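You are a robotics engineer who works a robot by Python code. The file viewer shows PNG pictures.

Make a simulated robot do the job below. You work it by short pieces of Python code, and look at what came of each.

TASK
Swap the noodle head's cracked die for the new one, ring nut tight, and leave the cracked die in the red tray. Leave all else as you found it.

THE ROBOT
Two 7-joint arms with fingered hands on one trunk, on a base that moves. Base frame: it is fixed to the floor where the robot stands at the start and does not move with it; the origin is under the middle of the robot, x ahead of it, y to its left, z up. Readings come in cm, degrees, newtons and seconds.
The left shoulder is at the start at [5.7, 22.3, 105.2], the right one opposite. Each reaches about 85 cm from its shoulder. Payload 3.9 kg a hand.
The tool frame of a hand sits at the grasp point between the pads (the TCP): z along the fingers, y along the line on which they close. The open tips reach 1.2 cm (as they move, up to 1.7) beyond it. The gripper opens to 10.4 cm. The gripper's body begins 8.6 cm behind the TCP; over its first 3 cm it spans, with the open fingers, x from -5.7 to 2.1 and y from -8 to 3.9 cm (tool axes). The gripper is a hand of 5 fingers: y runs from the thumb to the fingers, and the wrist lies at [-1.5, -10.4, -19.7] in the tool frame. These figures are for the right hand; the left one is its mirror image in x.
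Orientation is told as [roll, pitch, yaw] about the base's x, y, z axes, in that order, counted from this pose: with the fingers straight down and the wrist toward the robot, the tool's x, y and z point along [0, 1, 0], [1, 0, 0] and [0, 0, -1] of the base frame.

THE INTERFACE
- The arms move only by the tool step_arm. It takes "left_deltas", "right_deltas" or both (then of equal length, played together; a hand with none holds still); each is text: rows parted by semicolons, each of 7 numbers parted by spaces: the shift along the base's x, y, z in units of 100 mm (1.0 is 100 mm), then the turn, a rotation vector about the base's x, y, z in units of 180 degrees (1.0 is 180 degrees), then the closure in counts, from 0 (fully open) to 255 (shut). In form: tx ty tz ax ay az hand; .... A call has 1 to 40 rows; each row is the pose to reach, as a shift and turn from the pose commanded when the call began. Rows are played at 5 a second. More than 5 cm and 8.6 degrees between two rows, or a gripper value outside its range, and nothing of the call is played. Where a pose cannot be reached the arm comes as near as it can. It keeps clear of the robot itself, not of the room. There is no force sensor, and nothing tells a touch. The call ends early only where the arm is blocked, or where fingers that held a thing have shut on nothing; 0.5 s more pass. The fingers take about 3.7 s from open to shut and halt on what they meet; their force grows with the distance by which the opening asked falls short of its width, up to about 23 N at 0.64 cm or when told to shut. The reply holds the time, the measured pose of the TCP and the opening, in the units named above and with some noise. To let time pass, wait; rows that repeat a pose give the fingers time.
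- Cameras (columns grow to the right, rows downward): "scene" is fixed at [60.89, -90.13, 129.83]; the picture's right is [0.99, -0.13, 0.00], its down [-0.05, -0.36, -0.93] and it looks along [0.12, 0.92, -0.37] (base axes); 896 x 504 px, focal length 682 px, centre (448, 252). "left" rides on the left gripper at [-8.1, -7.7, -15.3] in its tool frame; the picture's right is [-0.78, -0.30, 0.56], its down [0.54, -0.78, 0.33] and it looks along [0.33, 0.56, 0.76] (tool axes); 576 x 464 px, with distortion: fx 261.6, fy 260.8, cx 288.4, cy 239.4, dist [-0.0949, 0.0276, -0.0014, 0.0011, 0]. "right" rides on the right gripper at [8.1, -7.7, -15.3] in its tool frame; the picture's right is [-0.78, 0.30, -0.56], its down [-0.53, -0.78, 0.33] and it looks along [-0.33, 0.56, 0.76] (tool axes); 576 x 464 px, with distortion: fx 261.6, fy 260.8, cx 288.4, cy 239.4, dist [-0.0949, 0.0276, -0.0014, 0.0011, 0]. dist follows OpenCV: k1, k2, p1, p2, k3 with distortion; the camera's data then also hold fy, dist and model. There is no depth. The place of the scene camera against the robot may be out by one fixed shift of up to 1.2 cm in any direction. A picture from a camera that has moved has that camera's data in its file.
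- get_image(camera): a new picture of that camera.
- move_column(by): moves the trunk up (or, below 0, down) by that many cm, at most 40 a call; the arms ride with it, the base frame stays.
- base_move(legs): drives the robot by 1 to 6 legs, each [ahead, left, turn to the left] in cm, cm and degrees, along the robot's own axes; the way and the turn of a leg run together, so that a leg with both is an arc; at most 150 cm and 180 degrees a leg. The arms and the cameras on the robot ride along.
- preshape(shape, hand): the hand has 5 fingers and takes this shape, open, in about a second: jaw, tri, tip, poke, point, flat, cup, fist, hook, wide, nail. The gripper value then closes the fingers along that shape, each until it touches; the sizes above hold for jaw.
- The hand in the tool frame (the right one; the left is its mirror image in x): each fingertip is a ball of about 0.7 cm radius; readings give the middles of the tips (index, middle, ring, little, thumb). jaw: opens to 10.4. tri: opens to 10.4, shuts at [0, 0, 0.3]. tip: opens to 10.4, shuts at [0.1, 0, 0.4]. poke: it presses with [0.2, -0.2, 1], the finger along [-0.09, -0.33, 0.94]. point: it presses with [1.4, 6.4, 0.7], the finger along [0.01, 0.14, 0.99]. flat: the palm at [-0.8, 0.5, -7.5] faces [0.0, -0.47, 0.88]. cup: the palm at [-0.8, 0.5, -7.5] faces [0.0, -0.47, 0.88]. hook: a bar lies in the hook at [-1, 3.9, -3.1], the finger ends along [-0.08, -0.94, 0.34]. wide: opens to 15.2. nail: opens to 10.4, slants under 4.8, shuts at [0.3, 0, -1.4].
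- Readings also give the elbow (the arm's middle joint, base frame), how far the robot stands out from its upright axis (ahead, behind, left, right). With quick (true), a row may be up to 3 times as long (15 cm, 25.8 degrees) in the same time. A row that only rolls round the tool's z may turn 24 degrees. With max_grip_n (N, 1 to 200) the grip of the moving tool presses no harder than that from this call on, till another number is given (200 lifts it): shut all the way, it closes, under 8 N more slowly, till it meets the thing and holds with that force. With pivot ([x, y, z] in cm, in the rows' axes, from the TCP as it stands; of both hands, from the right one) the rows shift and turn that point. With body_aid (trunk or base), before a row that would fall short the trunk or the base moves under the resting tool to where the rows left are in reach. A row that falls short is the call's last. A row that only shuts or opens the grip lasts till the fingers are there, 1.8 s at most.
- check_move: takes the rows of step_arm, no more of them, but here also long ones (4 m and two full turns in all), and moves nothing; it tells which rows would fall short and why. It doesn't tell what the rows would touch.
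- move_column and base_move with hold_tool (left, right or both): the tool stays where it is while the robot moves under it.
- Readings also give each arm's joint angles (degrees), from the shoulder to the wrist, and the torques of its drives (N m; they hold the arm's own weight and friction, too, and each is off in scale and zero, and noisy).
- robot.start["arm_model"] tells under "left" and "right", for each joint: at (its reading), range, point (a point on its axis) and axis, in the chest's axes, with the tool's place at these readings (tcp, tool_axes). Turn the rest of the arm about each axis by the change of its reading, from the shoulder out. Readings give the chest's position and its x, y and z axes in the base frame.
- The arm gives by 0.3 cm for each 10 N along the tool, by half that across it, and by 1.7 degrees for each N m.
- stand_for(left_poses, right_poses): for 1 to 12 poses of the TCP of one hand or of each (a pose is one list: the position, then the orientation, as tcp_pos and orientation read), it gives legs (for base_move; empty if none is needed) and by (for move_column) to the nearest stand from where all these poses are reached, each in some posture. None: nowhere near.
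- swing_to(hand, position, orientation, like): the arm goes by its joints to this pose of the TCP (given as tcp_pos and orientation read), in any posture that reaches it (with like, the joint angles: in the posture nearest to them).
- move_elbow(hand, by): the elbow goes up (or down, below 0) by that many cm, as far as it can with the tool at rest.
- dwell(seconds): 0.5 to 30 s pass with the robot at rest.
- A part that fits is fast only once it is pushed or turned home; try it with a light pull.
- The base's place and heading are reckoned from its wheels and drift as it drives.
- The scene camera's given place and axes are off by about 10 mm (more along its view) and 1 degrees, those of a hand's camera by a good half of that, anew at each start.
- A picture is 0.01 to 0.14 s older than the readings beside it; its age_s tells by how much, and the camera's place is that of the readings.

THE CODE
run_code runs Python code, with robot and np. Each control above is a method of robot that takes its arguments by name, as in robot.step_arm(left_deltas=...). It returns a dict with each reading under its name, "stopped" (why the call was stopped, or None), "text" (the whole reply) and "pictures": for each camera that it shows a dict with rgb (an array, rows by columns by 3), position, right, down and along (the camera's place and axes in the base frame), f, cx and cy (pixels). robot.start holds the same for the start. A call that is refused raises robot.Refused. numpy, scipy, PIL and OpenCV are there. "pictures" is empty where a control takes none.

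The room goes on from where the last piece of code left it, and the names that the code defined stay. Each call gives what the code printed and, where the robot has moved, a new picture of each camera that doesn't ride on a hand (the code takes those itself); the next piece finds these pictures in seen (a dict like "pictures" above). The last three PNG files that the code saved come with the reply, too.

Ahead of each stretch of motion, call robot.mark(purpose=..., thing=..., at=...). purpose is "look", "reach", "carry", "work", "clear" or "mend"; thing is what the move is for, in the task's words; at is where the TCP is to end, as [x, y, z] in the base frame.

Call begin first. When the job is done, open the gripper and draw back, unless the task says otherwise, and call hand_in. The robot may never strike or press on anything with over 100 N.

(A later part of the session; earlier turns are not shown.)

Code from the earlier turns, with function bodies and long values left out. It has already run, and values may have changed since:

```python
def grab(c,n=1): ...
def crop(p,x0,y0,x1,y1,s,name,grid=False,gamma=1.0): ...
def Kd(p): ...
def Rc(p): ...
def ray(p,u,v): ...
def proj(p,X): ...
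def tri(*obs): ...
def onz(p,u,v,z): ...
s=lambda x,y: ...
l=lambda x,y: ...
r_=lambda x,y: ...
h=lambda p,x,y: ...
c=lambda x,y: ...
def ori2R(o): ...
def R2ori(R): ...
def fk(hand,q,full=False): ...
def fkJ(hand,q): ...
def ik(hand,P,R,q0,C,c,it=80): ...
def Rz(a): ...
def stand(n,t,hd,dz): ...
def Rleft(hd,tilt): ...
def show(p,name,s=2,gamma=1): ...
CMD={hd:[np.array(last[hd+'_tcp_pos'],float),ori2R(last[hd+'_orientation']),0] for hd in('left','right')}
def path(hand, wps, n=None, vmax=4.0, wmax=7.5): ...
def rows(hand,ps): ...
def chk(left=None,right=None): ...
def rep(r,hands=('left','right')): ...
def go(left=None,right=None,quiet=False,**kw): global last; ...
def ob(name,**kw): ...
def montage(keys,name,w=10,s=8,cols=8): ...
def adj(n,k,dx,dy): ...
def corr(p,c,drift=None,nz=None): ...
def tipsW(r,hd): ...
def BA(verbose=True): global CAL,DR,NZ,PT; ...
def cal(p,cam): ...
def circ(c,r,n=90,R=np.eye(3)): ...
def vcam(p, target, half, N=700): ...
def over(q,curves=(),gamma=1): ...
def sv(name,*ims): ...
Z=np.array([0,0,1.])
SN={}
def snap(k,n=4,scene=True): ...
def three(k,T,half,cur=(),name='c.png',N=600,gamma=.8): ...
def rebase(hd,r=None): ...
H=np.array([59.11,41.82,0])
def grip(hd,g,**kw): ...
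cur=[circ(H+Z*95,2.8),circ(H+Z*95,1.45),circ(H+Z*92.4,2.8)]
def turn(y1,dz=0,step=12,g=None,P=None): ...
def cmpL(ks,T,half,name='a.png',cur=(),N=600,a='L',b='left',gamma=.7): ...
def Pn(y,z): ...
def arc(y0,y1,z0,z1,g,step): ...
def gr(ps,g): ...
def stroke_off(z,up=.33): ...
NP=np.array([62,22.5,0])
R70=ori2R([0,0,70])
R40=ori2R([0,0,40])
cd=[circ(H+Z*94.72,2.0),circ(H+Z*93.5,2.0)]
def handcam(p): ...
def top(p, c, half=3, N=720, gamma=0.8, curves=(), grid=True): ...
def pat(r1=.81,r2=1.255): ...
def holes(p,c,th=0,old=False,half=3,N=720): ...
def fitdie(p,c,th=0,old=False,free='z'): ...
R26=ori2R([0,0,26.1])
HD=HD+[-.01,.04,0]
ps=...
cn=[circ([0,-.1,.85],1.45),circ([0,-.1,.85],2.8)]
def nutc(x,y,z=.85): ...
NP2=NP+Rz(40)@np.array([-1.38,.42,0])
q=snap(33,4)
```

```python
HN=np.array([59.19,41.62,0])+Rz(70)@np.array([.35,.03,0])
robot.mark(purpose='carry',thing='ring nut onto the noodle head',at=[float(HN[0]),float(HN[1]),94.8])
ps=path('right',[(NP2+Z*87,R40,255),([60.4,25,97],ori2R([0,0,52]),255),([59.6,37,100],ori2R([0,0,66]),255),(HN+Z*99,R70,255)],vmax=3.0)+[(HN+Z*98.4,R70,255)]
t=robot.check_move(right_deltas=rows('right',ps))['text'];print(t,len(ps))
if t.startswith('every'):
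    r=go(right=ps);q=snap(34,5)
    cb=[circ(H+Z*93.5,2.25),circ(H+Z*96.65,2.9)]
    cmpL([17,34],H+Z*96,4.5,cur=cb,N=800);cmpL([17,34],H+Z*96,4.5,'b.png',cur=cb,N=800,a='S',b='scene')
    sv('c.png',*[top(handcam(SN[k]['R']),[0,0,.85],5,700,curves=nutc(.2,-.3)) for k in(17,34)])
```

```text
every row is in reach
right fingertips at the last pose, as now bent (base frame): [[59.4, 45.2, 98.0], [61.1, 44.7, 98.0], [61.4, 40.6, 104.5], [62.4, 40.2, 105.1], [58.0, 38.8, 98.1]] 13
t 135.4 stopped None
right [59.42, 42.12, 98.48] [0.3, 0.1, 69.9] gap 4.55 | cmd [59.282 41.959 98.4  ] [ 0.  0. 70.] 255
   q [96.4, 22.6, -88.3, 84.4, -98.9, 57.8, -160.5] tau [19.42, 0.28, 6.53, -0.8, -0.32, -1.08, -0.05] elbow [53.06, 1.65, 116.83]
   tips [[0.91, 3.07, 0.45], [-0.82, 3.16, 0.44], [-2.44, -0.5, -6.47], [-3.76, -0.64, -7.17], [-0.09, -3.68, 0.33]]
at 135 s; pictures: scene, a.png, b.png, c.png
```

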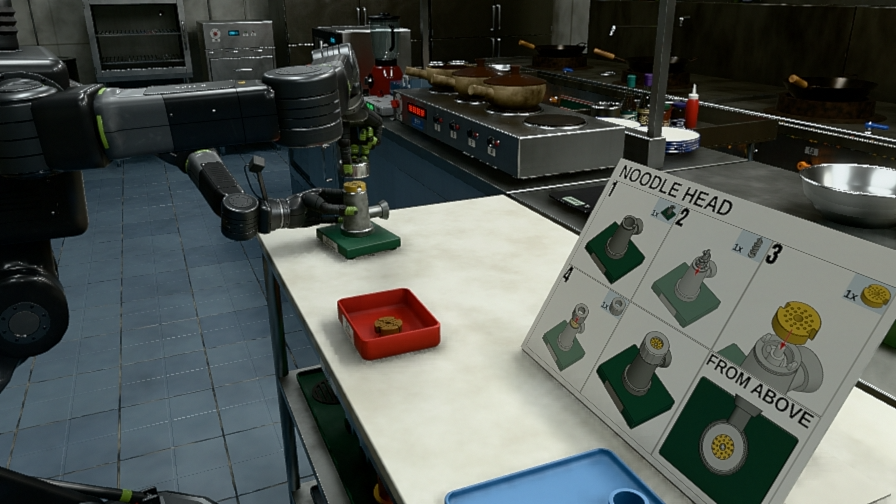

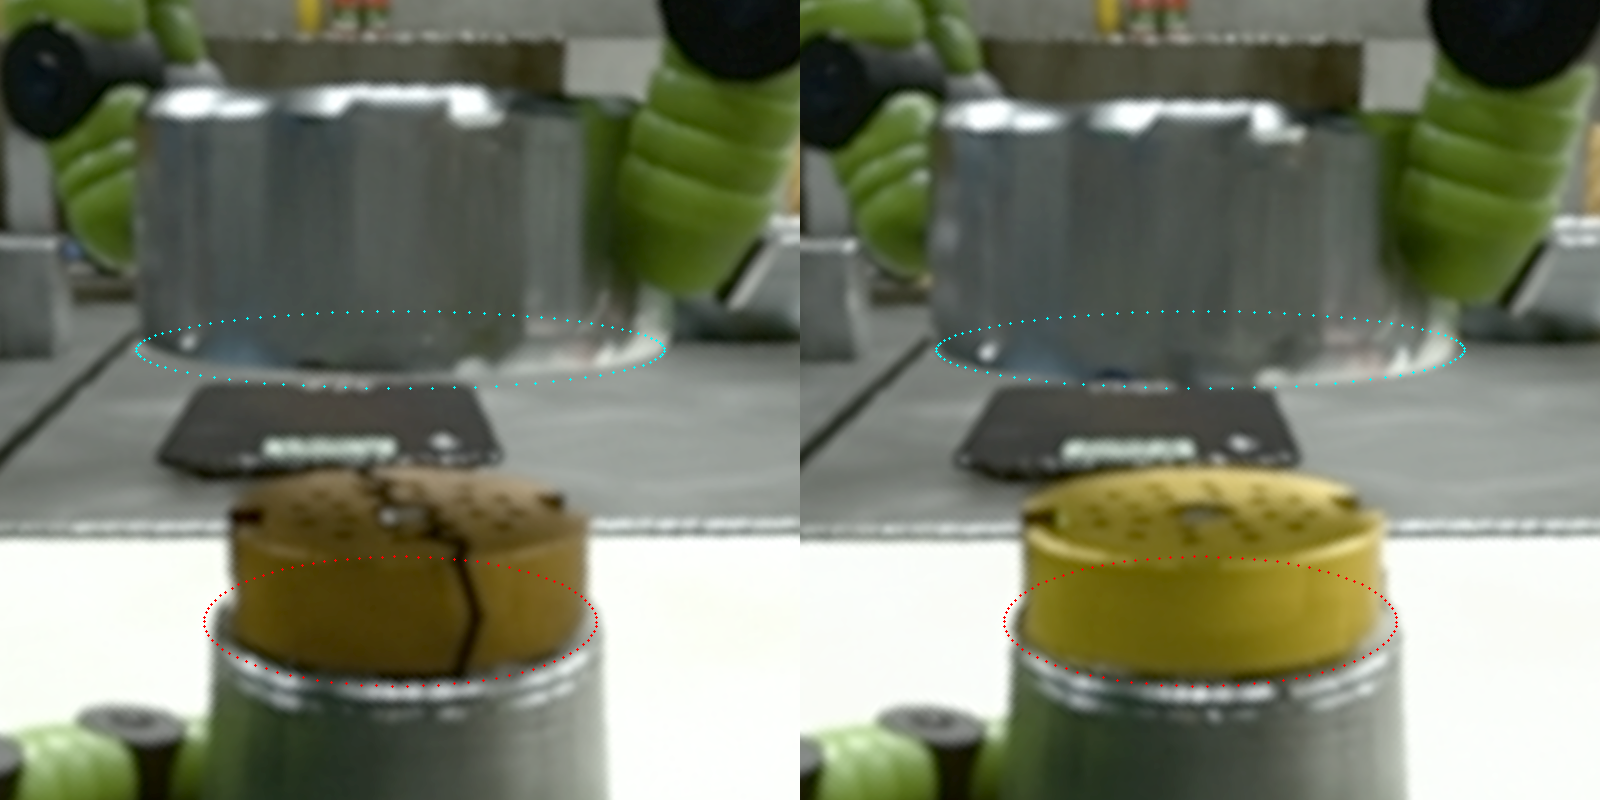

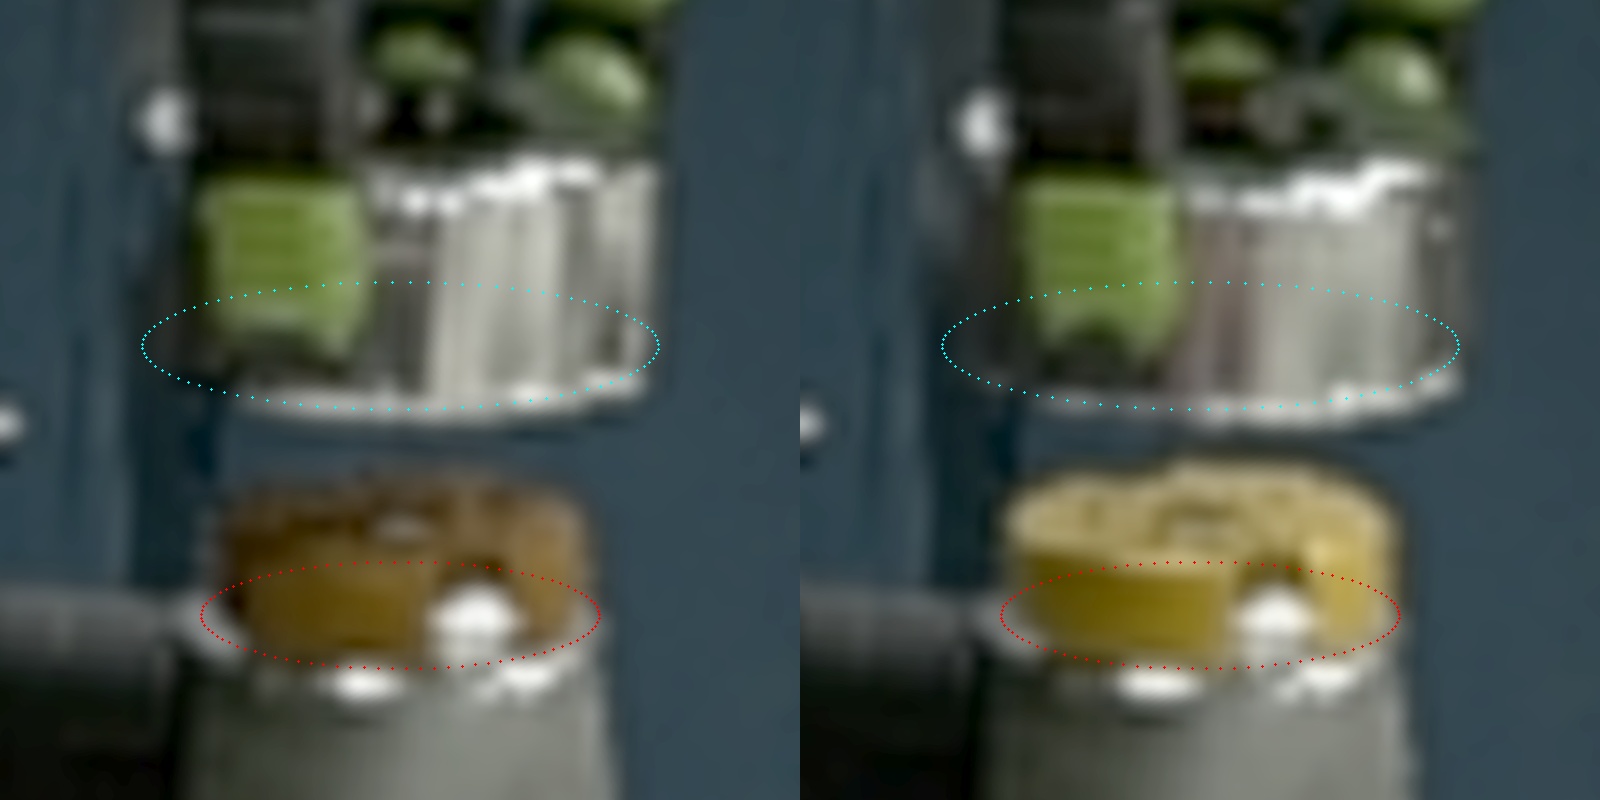

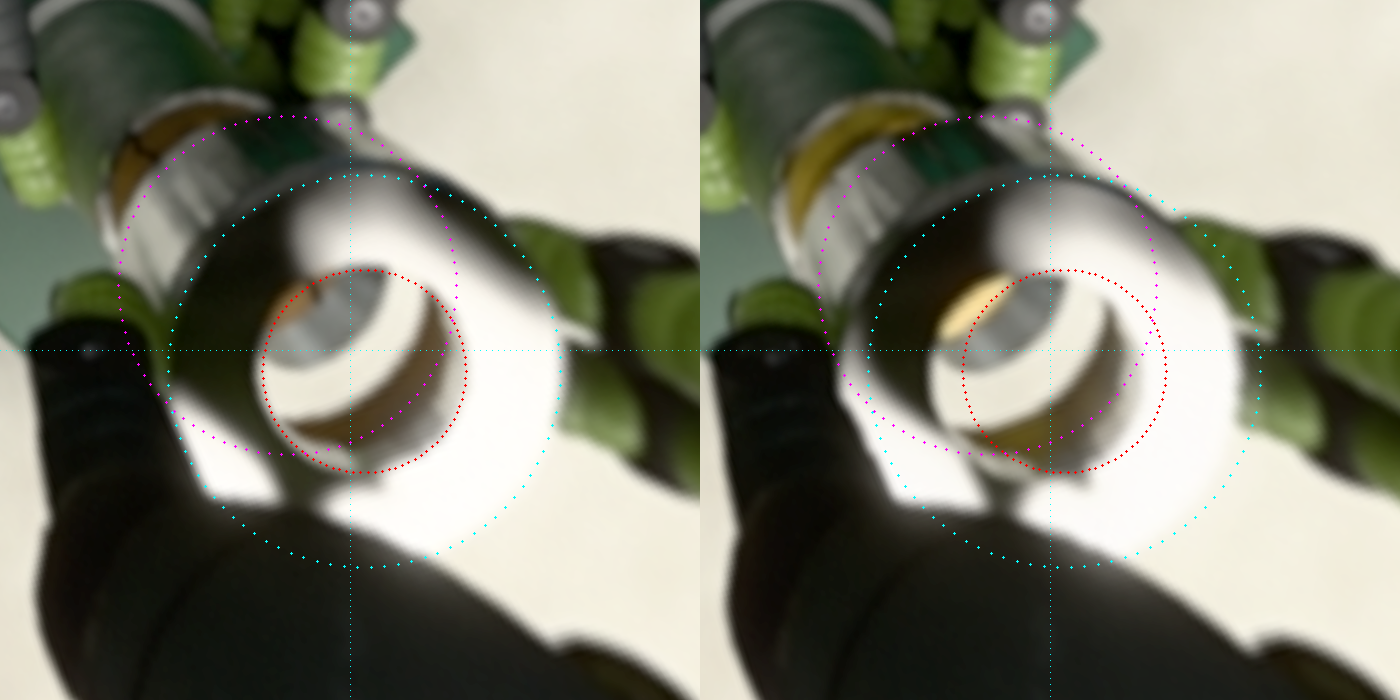

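```python
HN=HN+[-.08,-.15,0]
r=go(right=[(HN+Z*z,R70,255) for z in(97.7,97.0,96.4,95.9,95.55,95.3,95.1,94.95)]);q=snap(35,4)
cmpL([15,35],H+Z*94,4,cur=cur,N=800);cmpL([15,35],H+Z*94,4,'b.png',cur=cur,N=700,a='S',b='scene')
sv('c.png',*[top(handcam(SN[k]['R']),[0,0,.85],5,600,curves=nutc(-.15,-.42)) for k in(15,34,35)])
```

```text
t 137.3 stopped None
right [59.22, 41.88, 94.95] [0.3, 0.2, 69.9] gap 4.5 | cmd [59.202 41.809 94.95 ] [ 0.  0. 70.] 255
   q [93.3, 23.3, -89.9, 85.4, -102.1, 54.9, -159.3] tau [19.83, 0.11, 5.98, -0.63, -0.33, -1.07, -0.07] elbow [53.19, 1.65, 114.89]
   tips [[0.91, 3.07, 0.45], [-0.86, 3.09, 0.41], [-2.44, -0.5, -6.47], [-3.76, -0.64, -7.17], [0.13, -3.51, 0.3]]
at 137 s; pictures: scene, a.png, b.png, c.png
```

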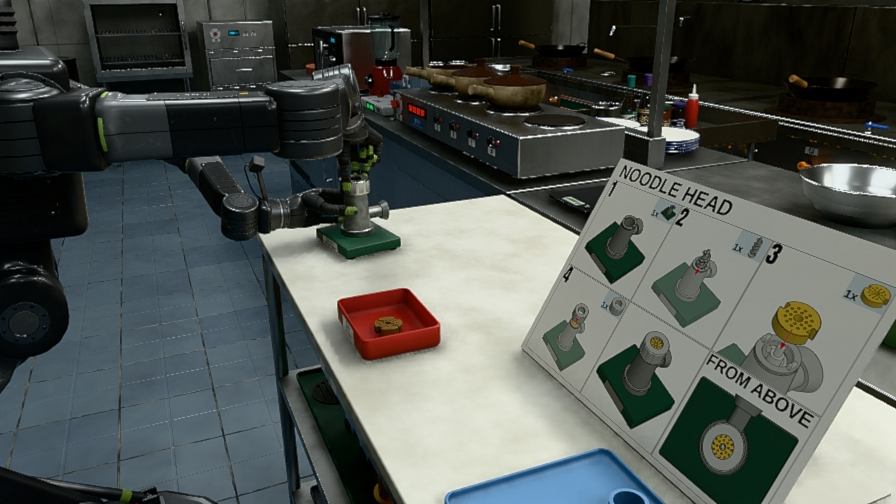

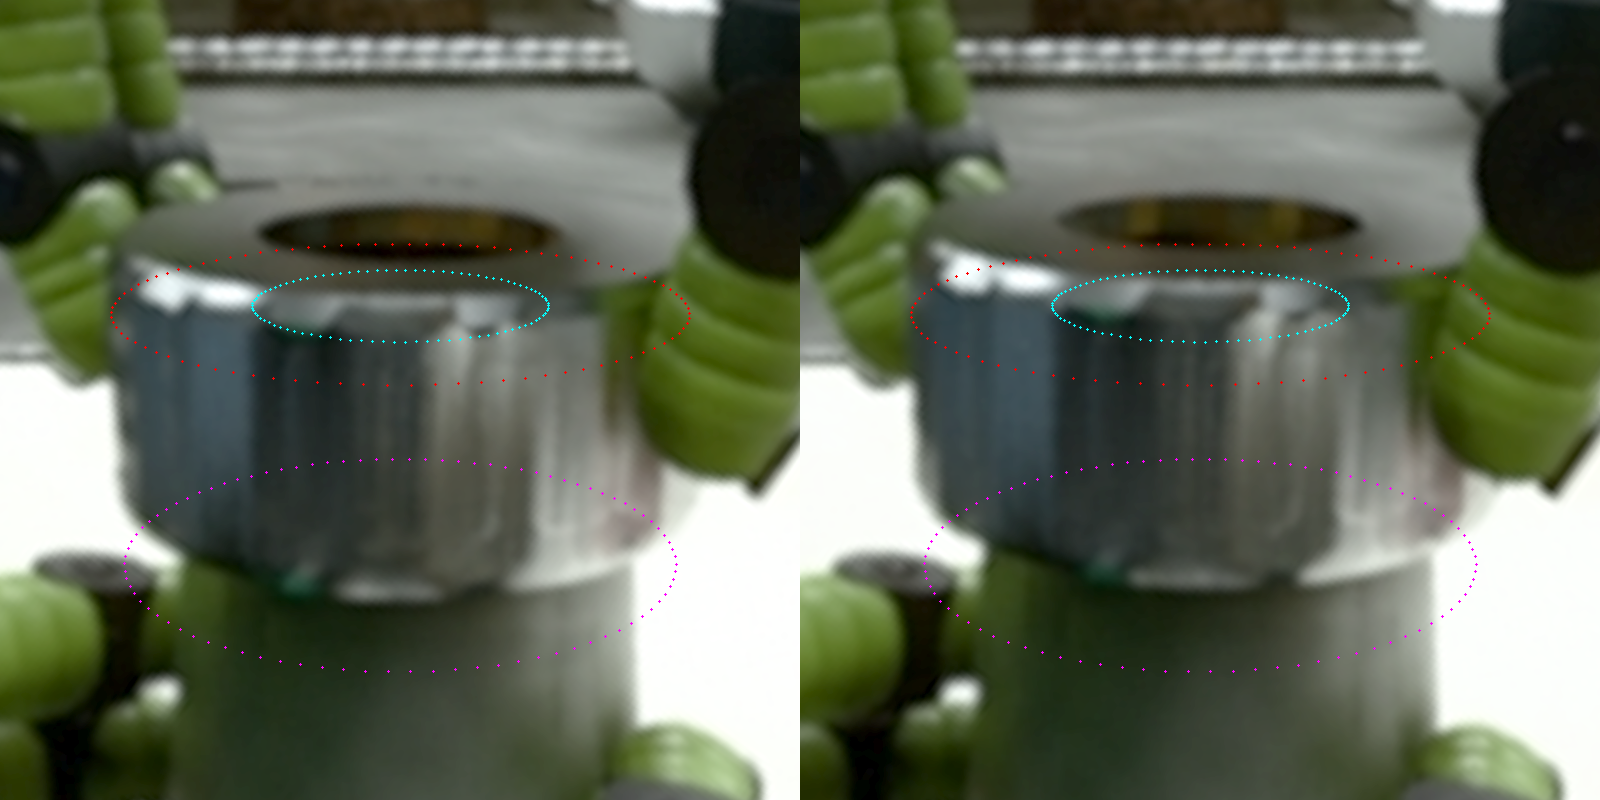

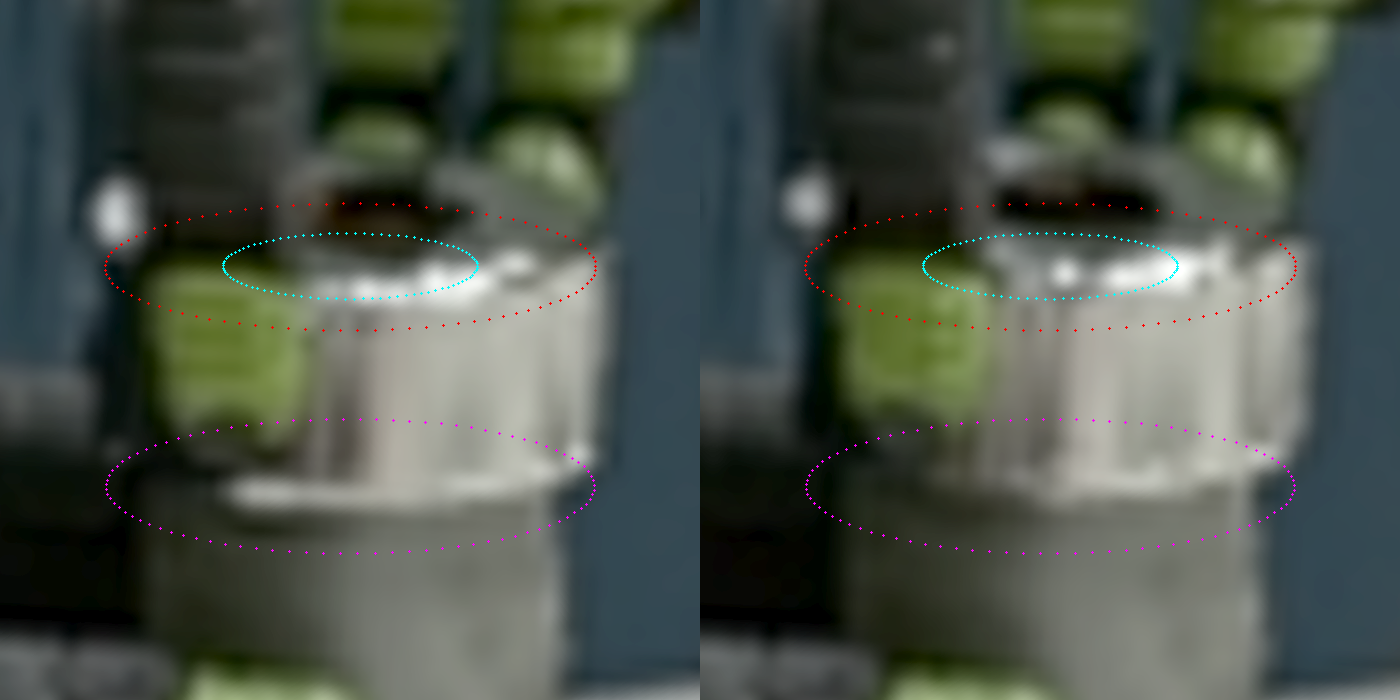

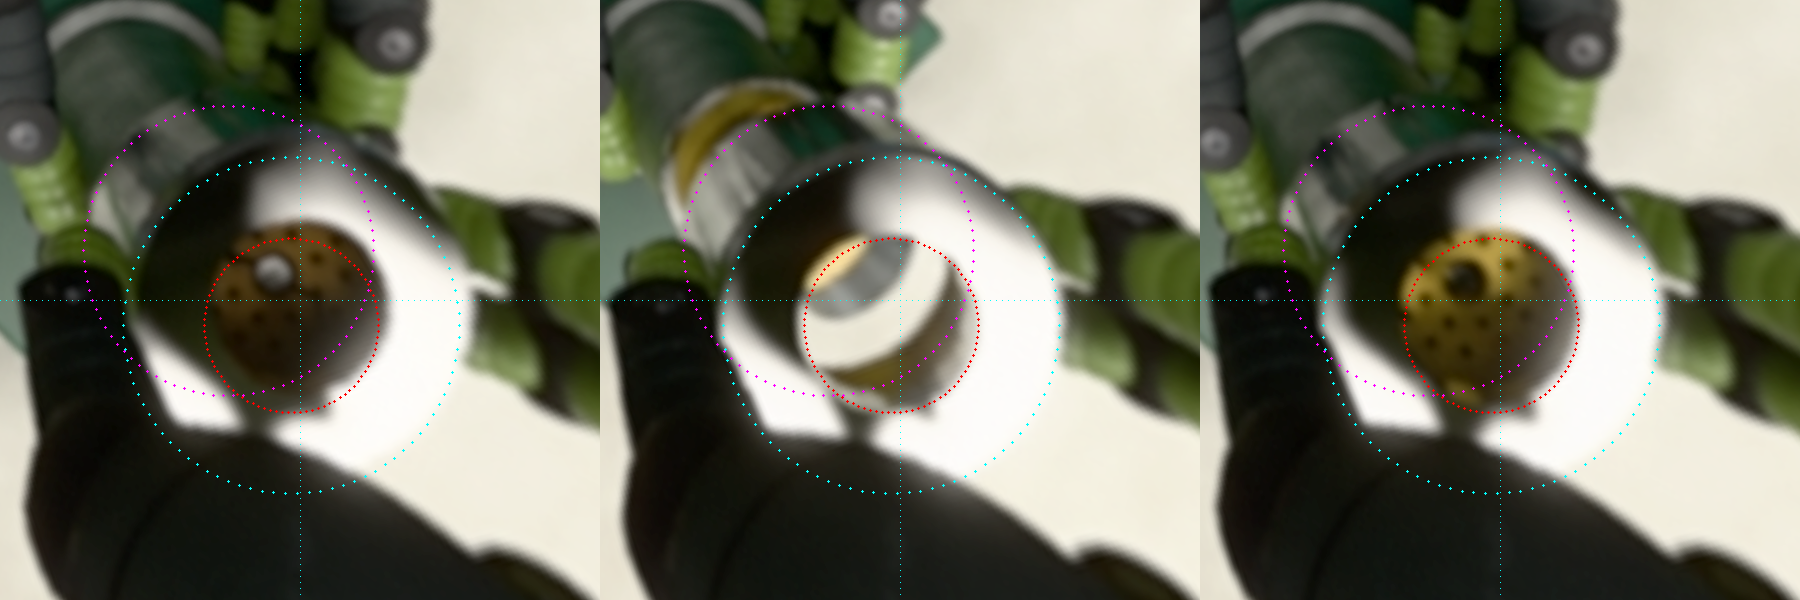

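```python
robot.mark(purpose='work',thing='ring nut (screw on tight)',at=[59.1,41.8,94.2])
ps=[]
for t in np.arange(1,13)/12:
    y=70-120*t;off=(1-t)*(Rz(-70)@(HN-Pn(70,0)))+t*np.array([.3,0,0])
    ps.append((Pn(y,94.8-.1*t)+Rz(y)@off,ori2R([0,0,y]),255))
r=go(right=ps);q=snap(36,4);rep(r,['left'])
cmpL([15,35,36],H+Z*93.5,4,cur=cur)
```

```text
t 140.2 stopped None
right [59.39, 41.72, 94.8] [0.0, 0.1, -50.3] gap 4.51 | cmd [59.283 41.6   94.7  ] [  0.   0. -50.] 255
   q [94.5, -9.3, -92.5, 50.9, -115.2, 113.5, -50.5] tau [18.95, -1.76, 3.47, -0.58, -0.18, 0.26, -0.12] elbow [46.23, 18.65, 115.46]
   tips [[0.91, 3.07, 0.45], [-0.86, 3.09, 0.41], [-2.44, -0.5, -6.47], [-3.76, -0.64, -7.17], [-0.02, -3.53, 0.29]]
t 140.2 stopped None
left [59.34, 41.99, 90.13] [-84.1, -0.2, 74.8] gap 3.86 | cmd [59.11 41.82 90.1 ] [-84.   0.  75.] 255
   q [67.7, 23.6, -104.9, 101.8, 152.6, 82.6, 13.9] tau [9.52, -0.95, 5.5, 3.46, -0.98, -0.05, 0.1] elbow [22.38, 60.86, 101.0]
   tips [[-0.63, 2.69, 0.3], [1.18, 2.92, 0.4], [2.75, 2.99, -0.03], [4.21, 3.19, -1.25], [-0.02, -3.01, 0.31]]
at 140 s; pictures: scene, a.png
```

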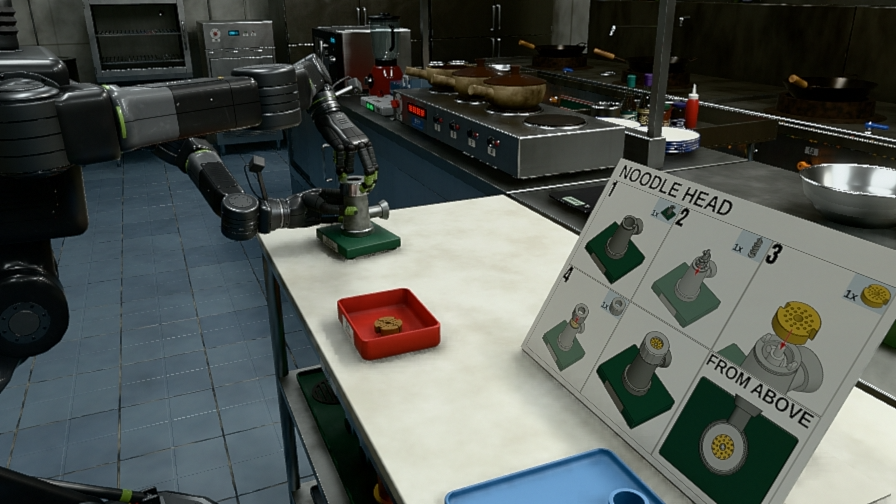

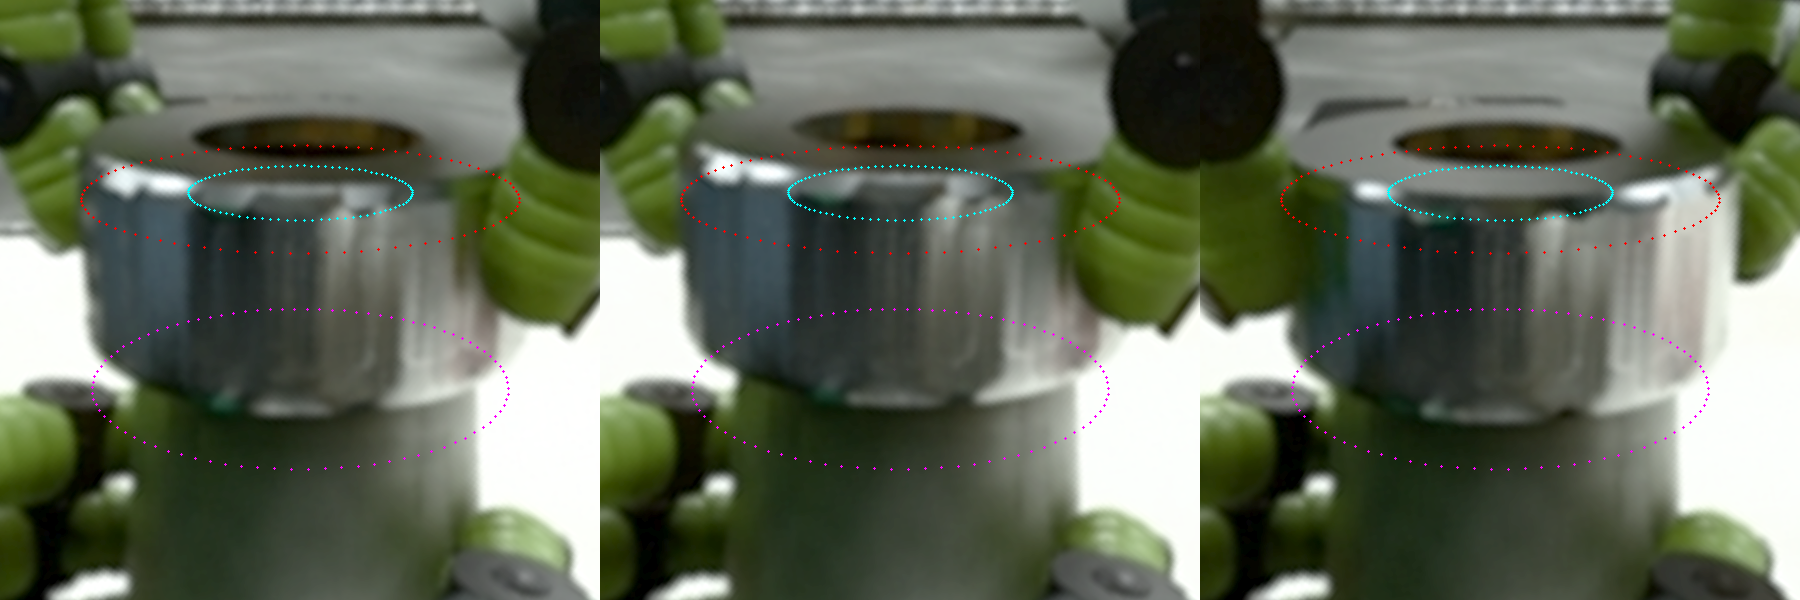

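```python
def stroke_on(z,y1=-46,y0=74,dn=.14,step=12,quiet=False):
    ya=R2ori(CMD['right'][1])[2]
    ps=gr([CMD['right']],72);ps+=arc(ya,y0,CMD['right'][0][2],z,72,16);ps+=gr(ps,72)+gr(ps,255);ps+=arc(y0,y1,z-.03,z-dn,255,step)
    return go(right=ps,quiet=quiet)
chk(None,arc(-50,74,94.75,94.75,72,16)+arc(74,-46,94.75,94.6,72,12))
r=stroke_on(94.75);q=snap(37,4)
cmpL([13,36,37],H+Z*93.5,4,cur=cur)
```

```text
every row is in reach
right fingertips at the last pose, as now bent (base frame): [[61.8, 40.4, 94.2], [60.6, 39.1, 94.2], [56.9, 40.6, 101.1], [56.0, 39.8, 101.7], [56.6, 44.5, 94.3]]
Traceback (most recent call last):
  File "code53", line 7, in <module>
    r=stroke_on(94.75);q=snap(37,4)
  File "code53", line 5, in stroke_on
    return go(right=ps,quiet=quiet)
  File "code9", line 36, in go
    r=robot.step_arm(**kw);last=r
Refused: row 2 steps farther than a row can; nothing moved
at 140 s; pictures: scene
```

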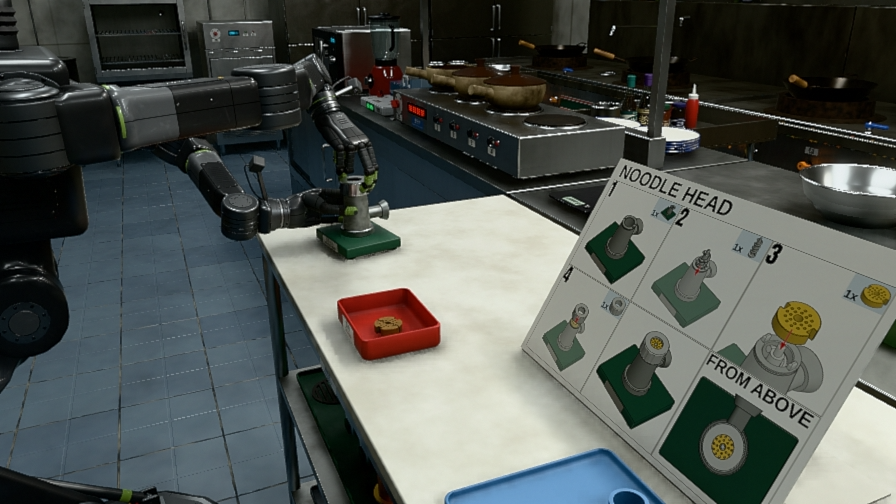

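```python
def stroke_on(z,y1=-46,y0=74,dn=.14,step=12,quiet=False):
    ya=R2ori(CMD['right'][1])[2];p0=CMD['right'][0];off=p0-Pn(ya,p0[2])
    ps=gr([CMD['right']],72);a=arc(ya,y0,p0[2],z,72,16);ps+=[(p+off*(1-(i+1)/len(a)),R,g) for i,(p,R,g) in enumerate(a)]
    ps+=gr(ps,72)+gr(ps,255);ps+=arc(y0,y1,z,z-dn,255,step)
    return go(right=ps,quiet=quiet)
r=stroke_on(94.75);q=snap(37,4)
cmpL([13,36,37],H+Z*93.5,4,cur=cur)
```

```text
t 147.4 stopped None
right [59.31, 41.69, 94.73] [0.1, -0.2, -46.0] gap 4.6 | cmd [59.093 41.826 94.61 ] [  0.   0. -46.] 255
   q [95.7, -8.3, -94.8, 54.1, -114.0, 111.7, -52.2] tau [17.88, -3.38, 3.54, -0.08, 0.39, -0.28, -0.16] elbow [47.05, 17.75, 115.78]
   tips [[0.91, 3.1, 0.38], [-0.96, 3.22, 0.41], [-2.44, -0.5, -6.47], [-3.73, -0.51, -7.06], [-0.04, -3.37, 0.33]]
at 147 s; pictures: scene, a.png
```

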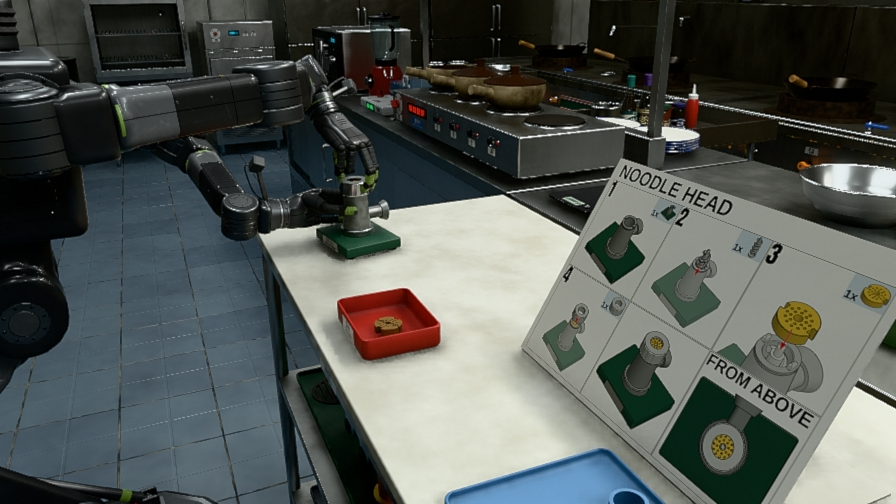

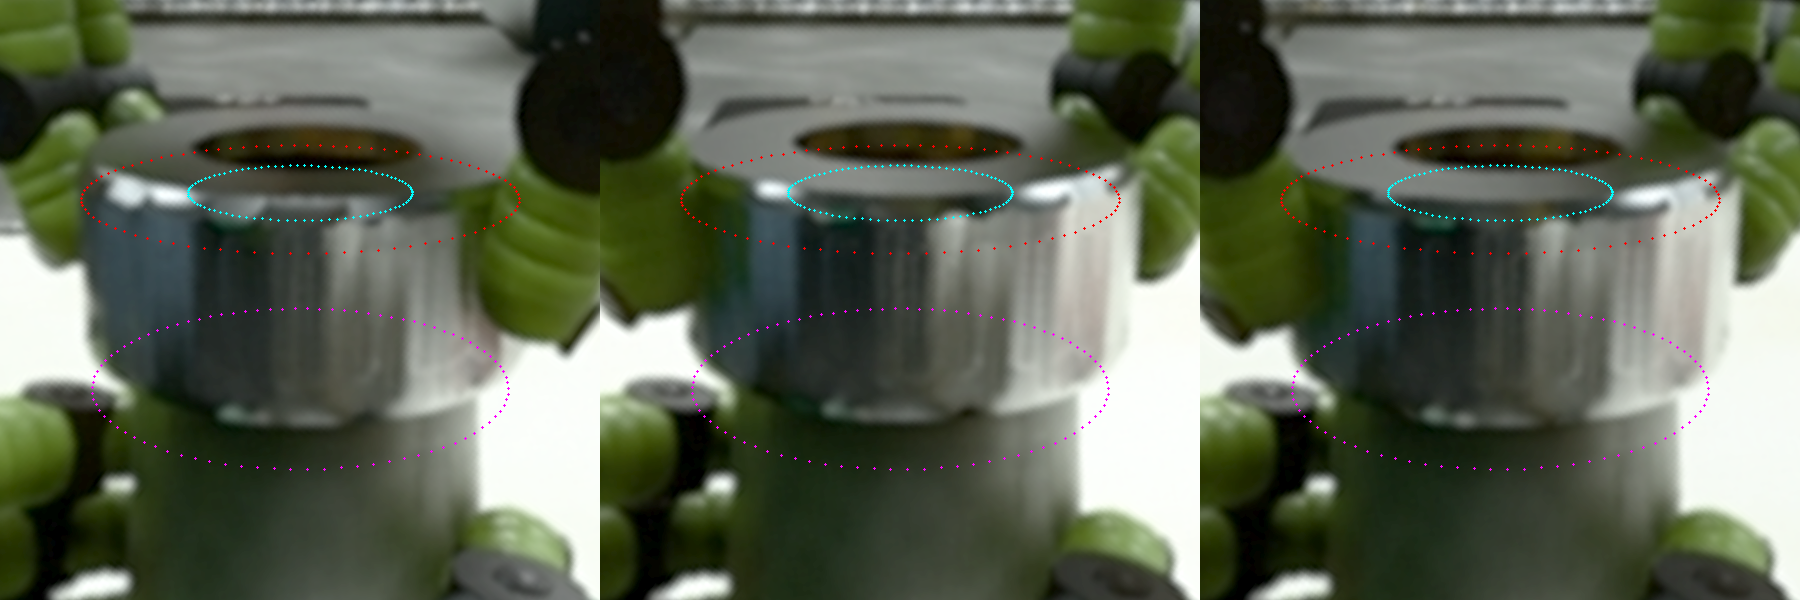

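```python
def Pn(y,z):
    t=(y+50)/120;return np.array([59.17,41.74,0])*(1-t)+np.array([59.15,41.63,0])*t+Z*z
for i,z in enumerate((94.68,94.61,94.55)):
    r=stroke_on(z)
    if r['stopped'] or abs(r['right_orientation'][2]+46)>1: break
q=snap(38,4);rep(r,['left'])
cmpL([10,37,38],H+Z*93.5,4,cur=cur)
```

```text
t 154.4 stopped None
right [59.25, 41.84, 94.6] [-0.1, 0.0, -46.5] gap 4.67 | cmd [59.169 41.736 94.54 ] [  0.   0. -46.] 255
   q [96.1, -8.4, -95.7, 53.8, -112.7, 111.2, -51.7] tau [18.07, -2.84, 3.33, -0.33, 0.47, 0.65, -0.24] elbow [46.73, 18.18, 115.92]
   tips [[0.91, 3.1, 0.38], [-0.78, 3.33, 0.39], [-2.44, -0.5, -6.47], [-3.72, -0.57, -7.13], [-0.04, -3.37, 0.33]]
t 161.4 stopped None
right [59.24, 41.87, 94.64] [0.1, -0.3, -46.4] gap 4.72 | cmd [59.169 41.736 94.47 ] [  0.   0. -46.] 255
   q [96.3, -8.4, -96.5, 54.1, -112.1, 110.8, -51.3] tau [16.69, -2.99, 3.49, -0.4, 0.64, 0.33, -0.26] elbow [46.84, 18.09, 116.21]
   tips [[0.88, 3.18, 0.35], [-0.92, 3.2, 0.4], [-2.52, -0.43, -6.6], [-3.65, -0.47, -7.16], [-0.04, -3.37, 0.33]]
t 168.4 stopped None
right [59.26, 41.87, 94.54] [0.3, -0.3, -46.4] gap 4.67 | cmd [59.169 41.736 94.41 ] [  0.   0. -46.] 255
   q [96.6, -8.3, -97.1, 54.4, -111.4, 110.4, -51.0] tau [18.6, -1.77, 3.84, -1.14, -0.16, 0.3, -0.08] elbow [47.08, 17.87, 115.84]
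   tips [[0.88, 3.18, 0.35], [-1.0, 3.2, 0.42], [-2.46, -0.42, -6.58], [-3.63, -0.56, -6.95], [0.04, -3.33, 0.32]]
t 168.4 stopped None
left [59.34, 42.02, 90.13] [-84.0, -0.3, 74.8] gap 3.88 | cmd [59.11 41.82 90.1 ] [-84.   0.  75.] 255
   q [67.8, 23.6, -104.9, 101.9, 152.7, 82.6, 13.7] tau [9.36, -1.71, 5.67, 3.46, -0.83, -0.02, 0.14] elbow [22.17, 61.34, 101.32]
   tips [[-0.61, 2.6, 0.44], [1.18, 2.92, 0.4], [2.87, 3.02, 0.0], [4.16, 3.13, -1.22], [-0.02, -3.01, 0.31]]
at 168 s; pictures: scene, a.png
```

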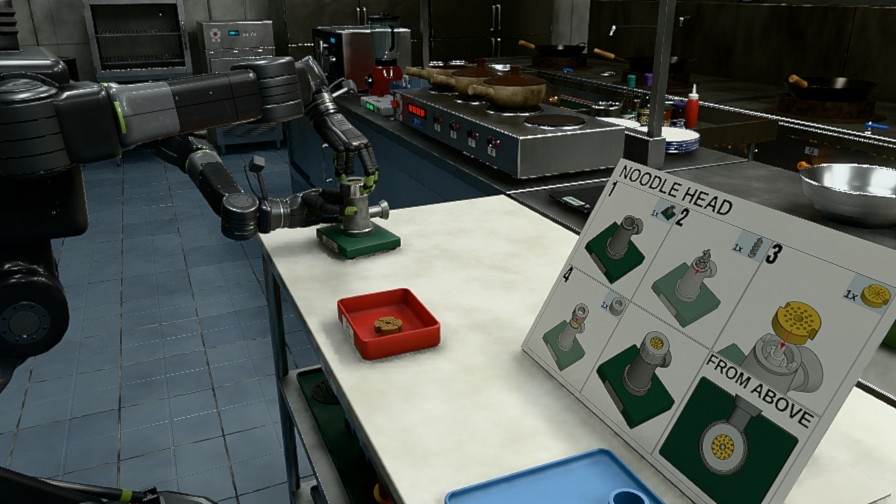

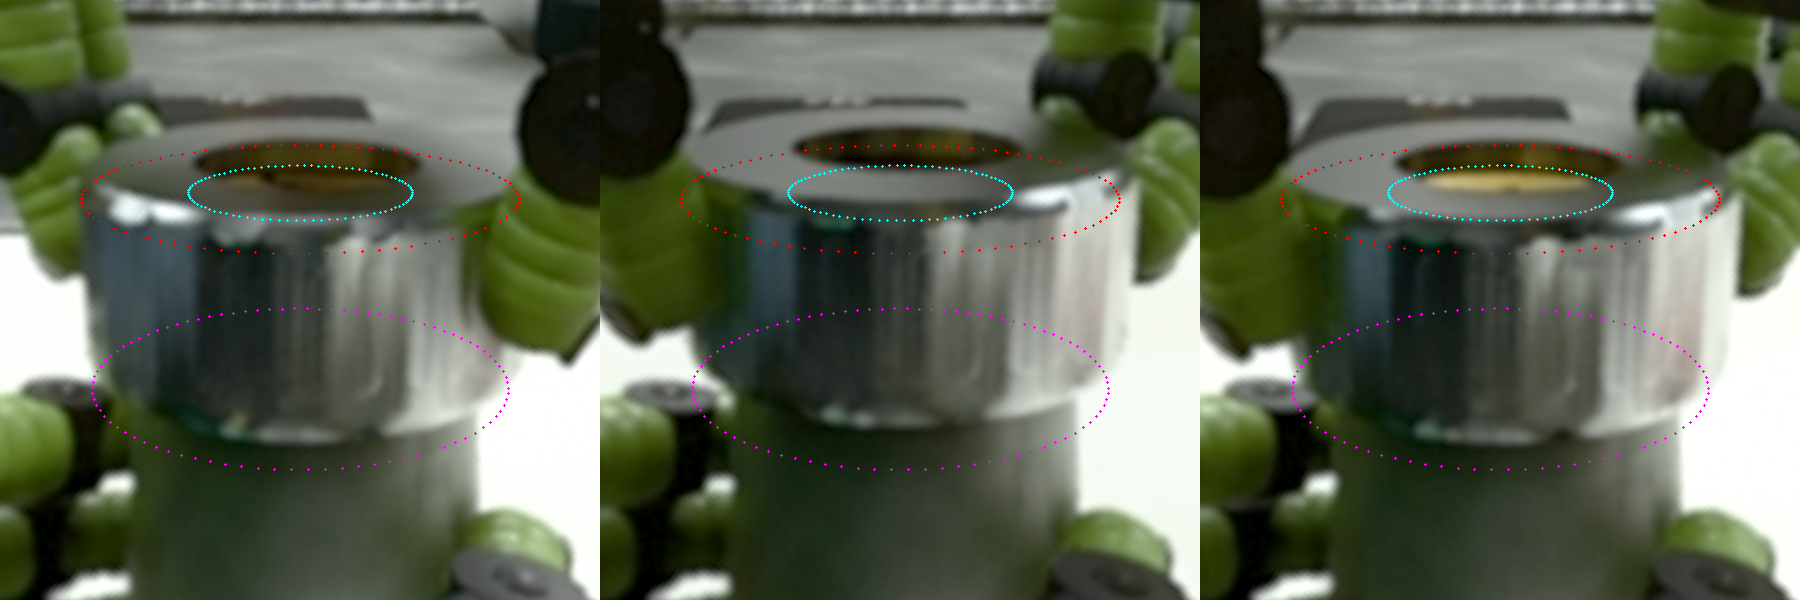

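```python
for i,z in enumerate((94.48,94.41,94.35)):
    r=stroke_on(z,dn=.12)
    if r['stopped'] or abs(r['right_orientation'][2]+46.3)>.8: break
q=snap(39,5);rep(r,['left'])
cmpL([5,7,39],H+Z*94.6,3,cur=cur)
```

```text
t 175.3 stopped None
right [59.27, 41.82, 94.35] [0.0, -0.1, -46.4] gap 4.68 | cmd [59.169 41.736 94.36 ] [  0.   0. -46.] 255
   q [96.9, -8.4, -97.8, 54.1, -110.5, 110.0, -51.0] tau [18.24, -1.8, 3.21, -1.03, 0.05, 0.46, -0.17] elbow [46.53, 18.13, 116.57]
   tips [[0.88, 3.18, 0.35], [-1.0, 3.2, 0.42], [-2.46, -0.57, -6.49], [-3.68, -0.55, -7.05], [0.04, -3.33, 0.32]]
t 182.3 stopped None
right [59.28, 41.77, 94.41] [0.2, -0.1, -46.3] gap 4.7 | cmd [59.169 41.736 94.29 ] [  0.   0. -46.] 255
   q [97.7, -8.4, -99.5, 54.4, -108.7, 109.0, -50.6] tau [19.01, -1.61, 3.33, -0.9, -0.33, 0.35, -0.12] elbow [46.61, 18.27, 116.97]
   tips [[0.88, 3.18, 0.35], [-0.89, 3.25, 0.41], [-2.46, -0.57, -6.49], [-3.65, -0.63, -7.01], [-0.04, -3.26, 0.32]]
t 189.0 stopped None
right [59.23, 41.79, 94.37] [0.0, -0.2, -46.1] gap 4.58 | cmd [59.169 41.736 94.23 ] [  0.   0. -46.] 255
   q [96.4, -8.4, -96.9, 54.2, -111.6, 110.5, -51.4] tau [16.94, -1.77, 3.47, -0.84, 0.16, 0.13, -0.14] elbow [46.51, 18.26, 116.02]
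   tips [[1.01, 3.13, 0.35], [-0.86, 3.3, 0.42], [-2.46, -0.57, -6.49], [-3.65, -0.63, -7.01], [0.02, -3.39, 0.28]]
t 189.0 stopped None
left [59.34, 42.01, 90.11] [-84.0, -0.2, 74.7] gap 3.87 | cmd [59.11 41.82 90.1 ] [-84.   0.  75.] 255
   q [67.8, 23.6, -104.8, 101.9, 152.8, 82.6, 13.7] tau [9.56, -1.69, 5.64, 3.22, -1.08, 0.04, 0.14] elbow [22.34, 61.15, 101.03]
   tips [[-0.6, 2.54, 0.36], [1.18, 2.92, 0.4], [2.7, 3.01, -0.08], [4.22, 3.19, -1.35], [-0.02, -3.01, 0.31]]
at 189 s; pictures: scene, a.png
```

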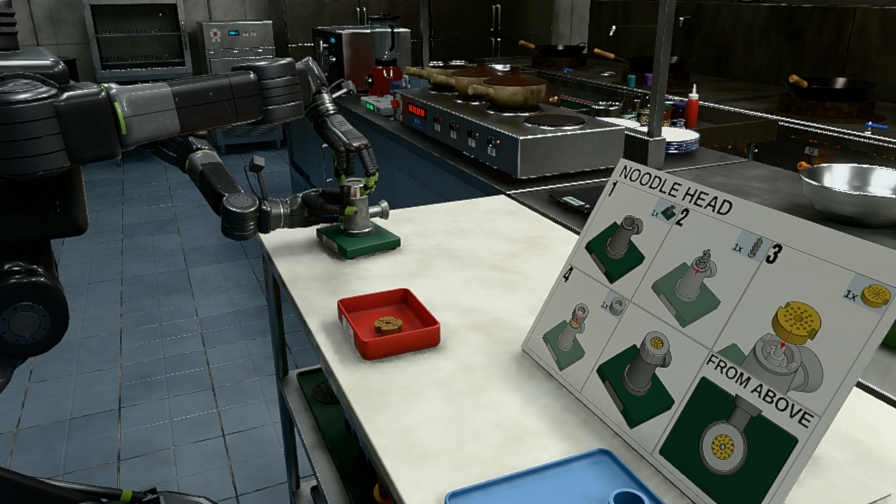

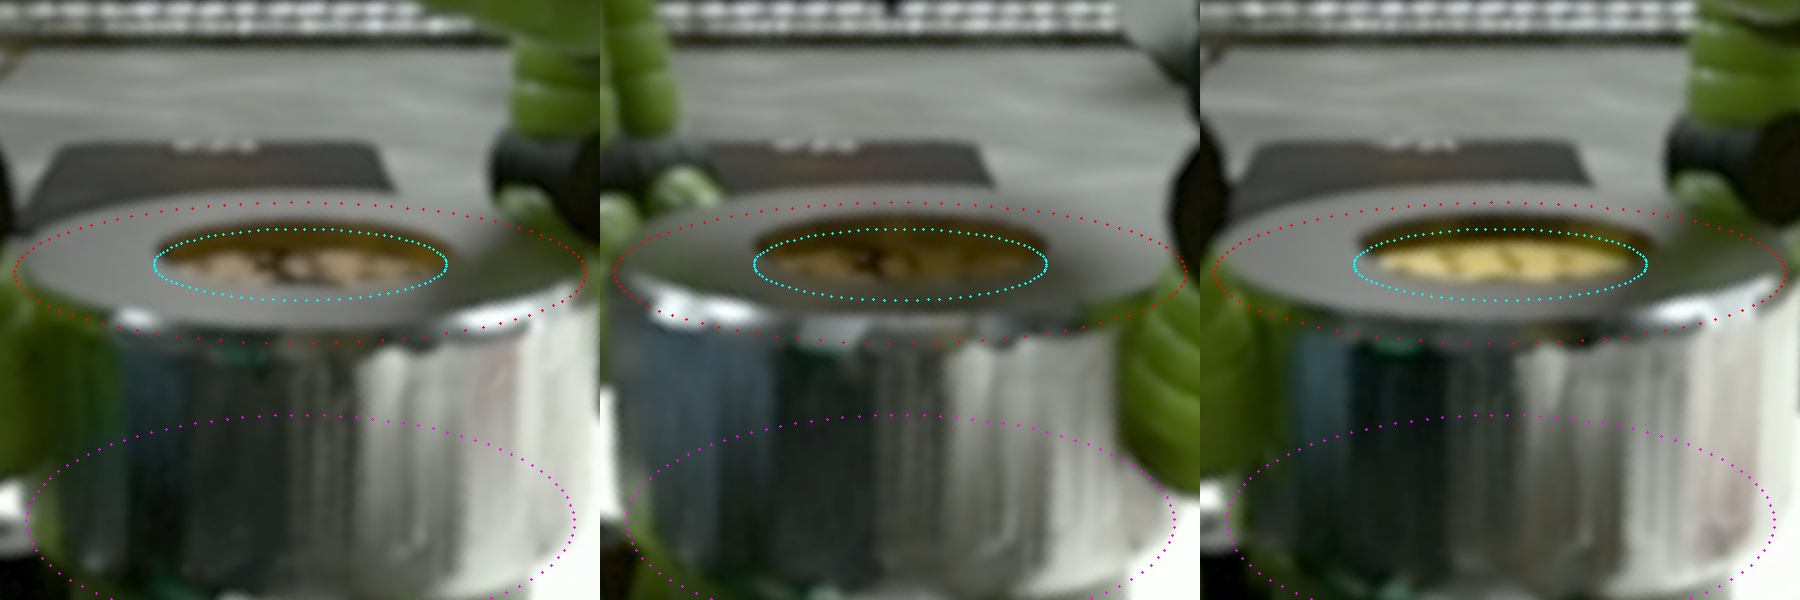

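```python
def brief(r): print(round(R2ori(CMD['right'][1])[2],1),r['right_orientation'],r['right_tcp_pos'],r['right_joint torques'],[r['right_fingertips'][i] for i in(0,1,4)],'L',r['left_orientation'],r['left_joint torques'][4:])
r=stroke_on(94.28,y1=-10,dn=.08,quiet=True);brief(r)
for y in (-28,-46):
    if r['right_joint torques'][6]<-.4 or r['right_joint torques'][6]>.15: break
    z=CMD['right'][0][2];r=go(right=arc(R2ori(CMD['right'][1])[2],y,z,z-.01,255,9),quiet=True);brief(r)
q=snap(40,5);cmpL([5,39,40],H+Z*94.6,3,cur=cur)
```

```text
-10.0 [0.2, -0.1, -10.2] [59.25, 41.93, 94.34] [17.32, -0.88, 4.61, -1.09, -0.14, 0.15, -0.15] [[0.89, 3.09, 0.41], [-0.87, 3.18, 0.43], [-0.15, -3.39, 0.26]] L [-84.0, -0.2, 74.7] [-1.06, -0.04, 0.13]
-28.0 [0.0, -0.1, -28.3] [59.23, 41.88, 94.32] [18.07, -1.63, 4.36, -1.09, 0.04, 0.12, -0.12] [[0.89, 3.25, 0.38], [-0.95, 3.28, 0.41], [-0.05, -3.33, 0.38]] L [-84.0, -0.2, 74.7] [-1.06, -0.03, 0.11]
-46.0 [-0.3, -0.2, -46.4] [59.08, 41.92, 94.27] [18.16, -1.7, 3.46, -1.24, 0.04, 0.48, -0.11] [[0.89, 3.25, 0.38], [-0.95, 3.28, 0.41], [0.07, -3.27, 0.33]] L [-84.0, -0.2, 74.7] [-1.06, -0.03, 0.14]
at 197 s; pictures: scene, a.png
```

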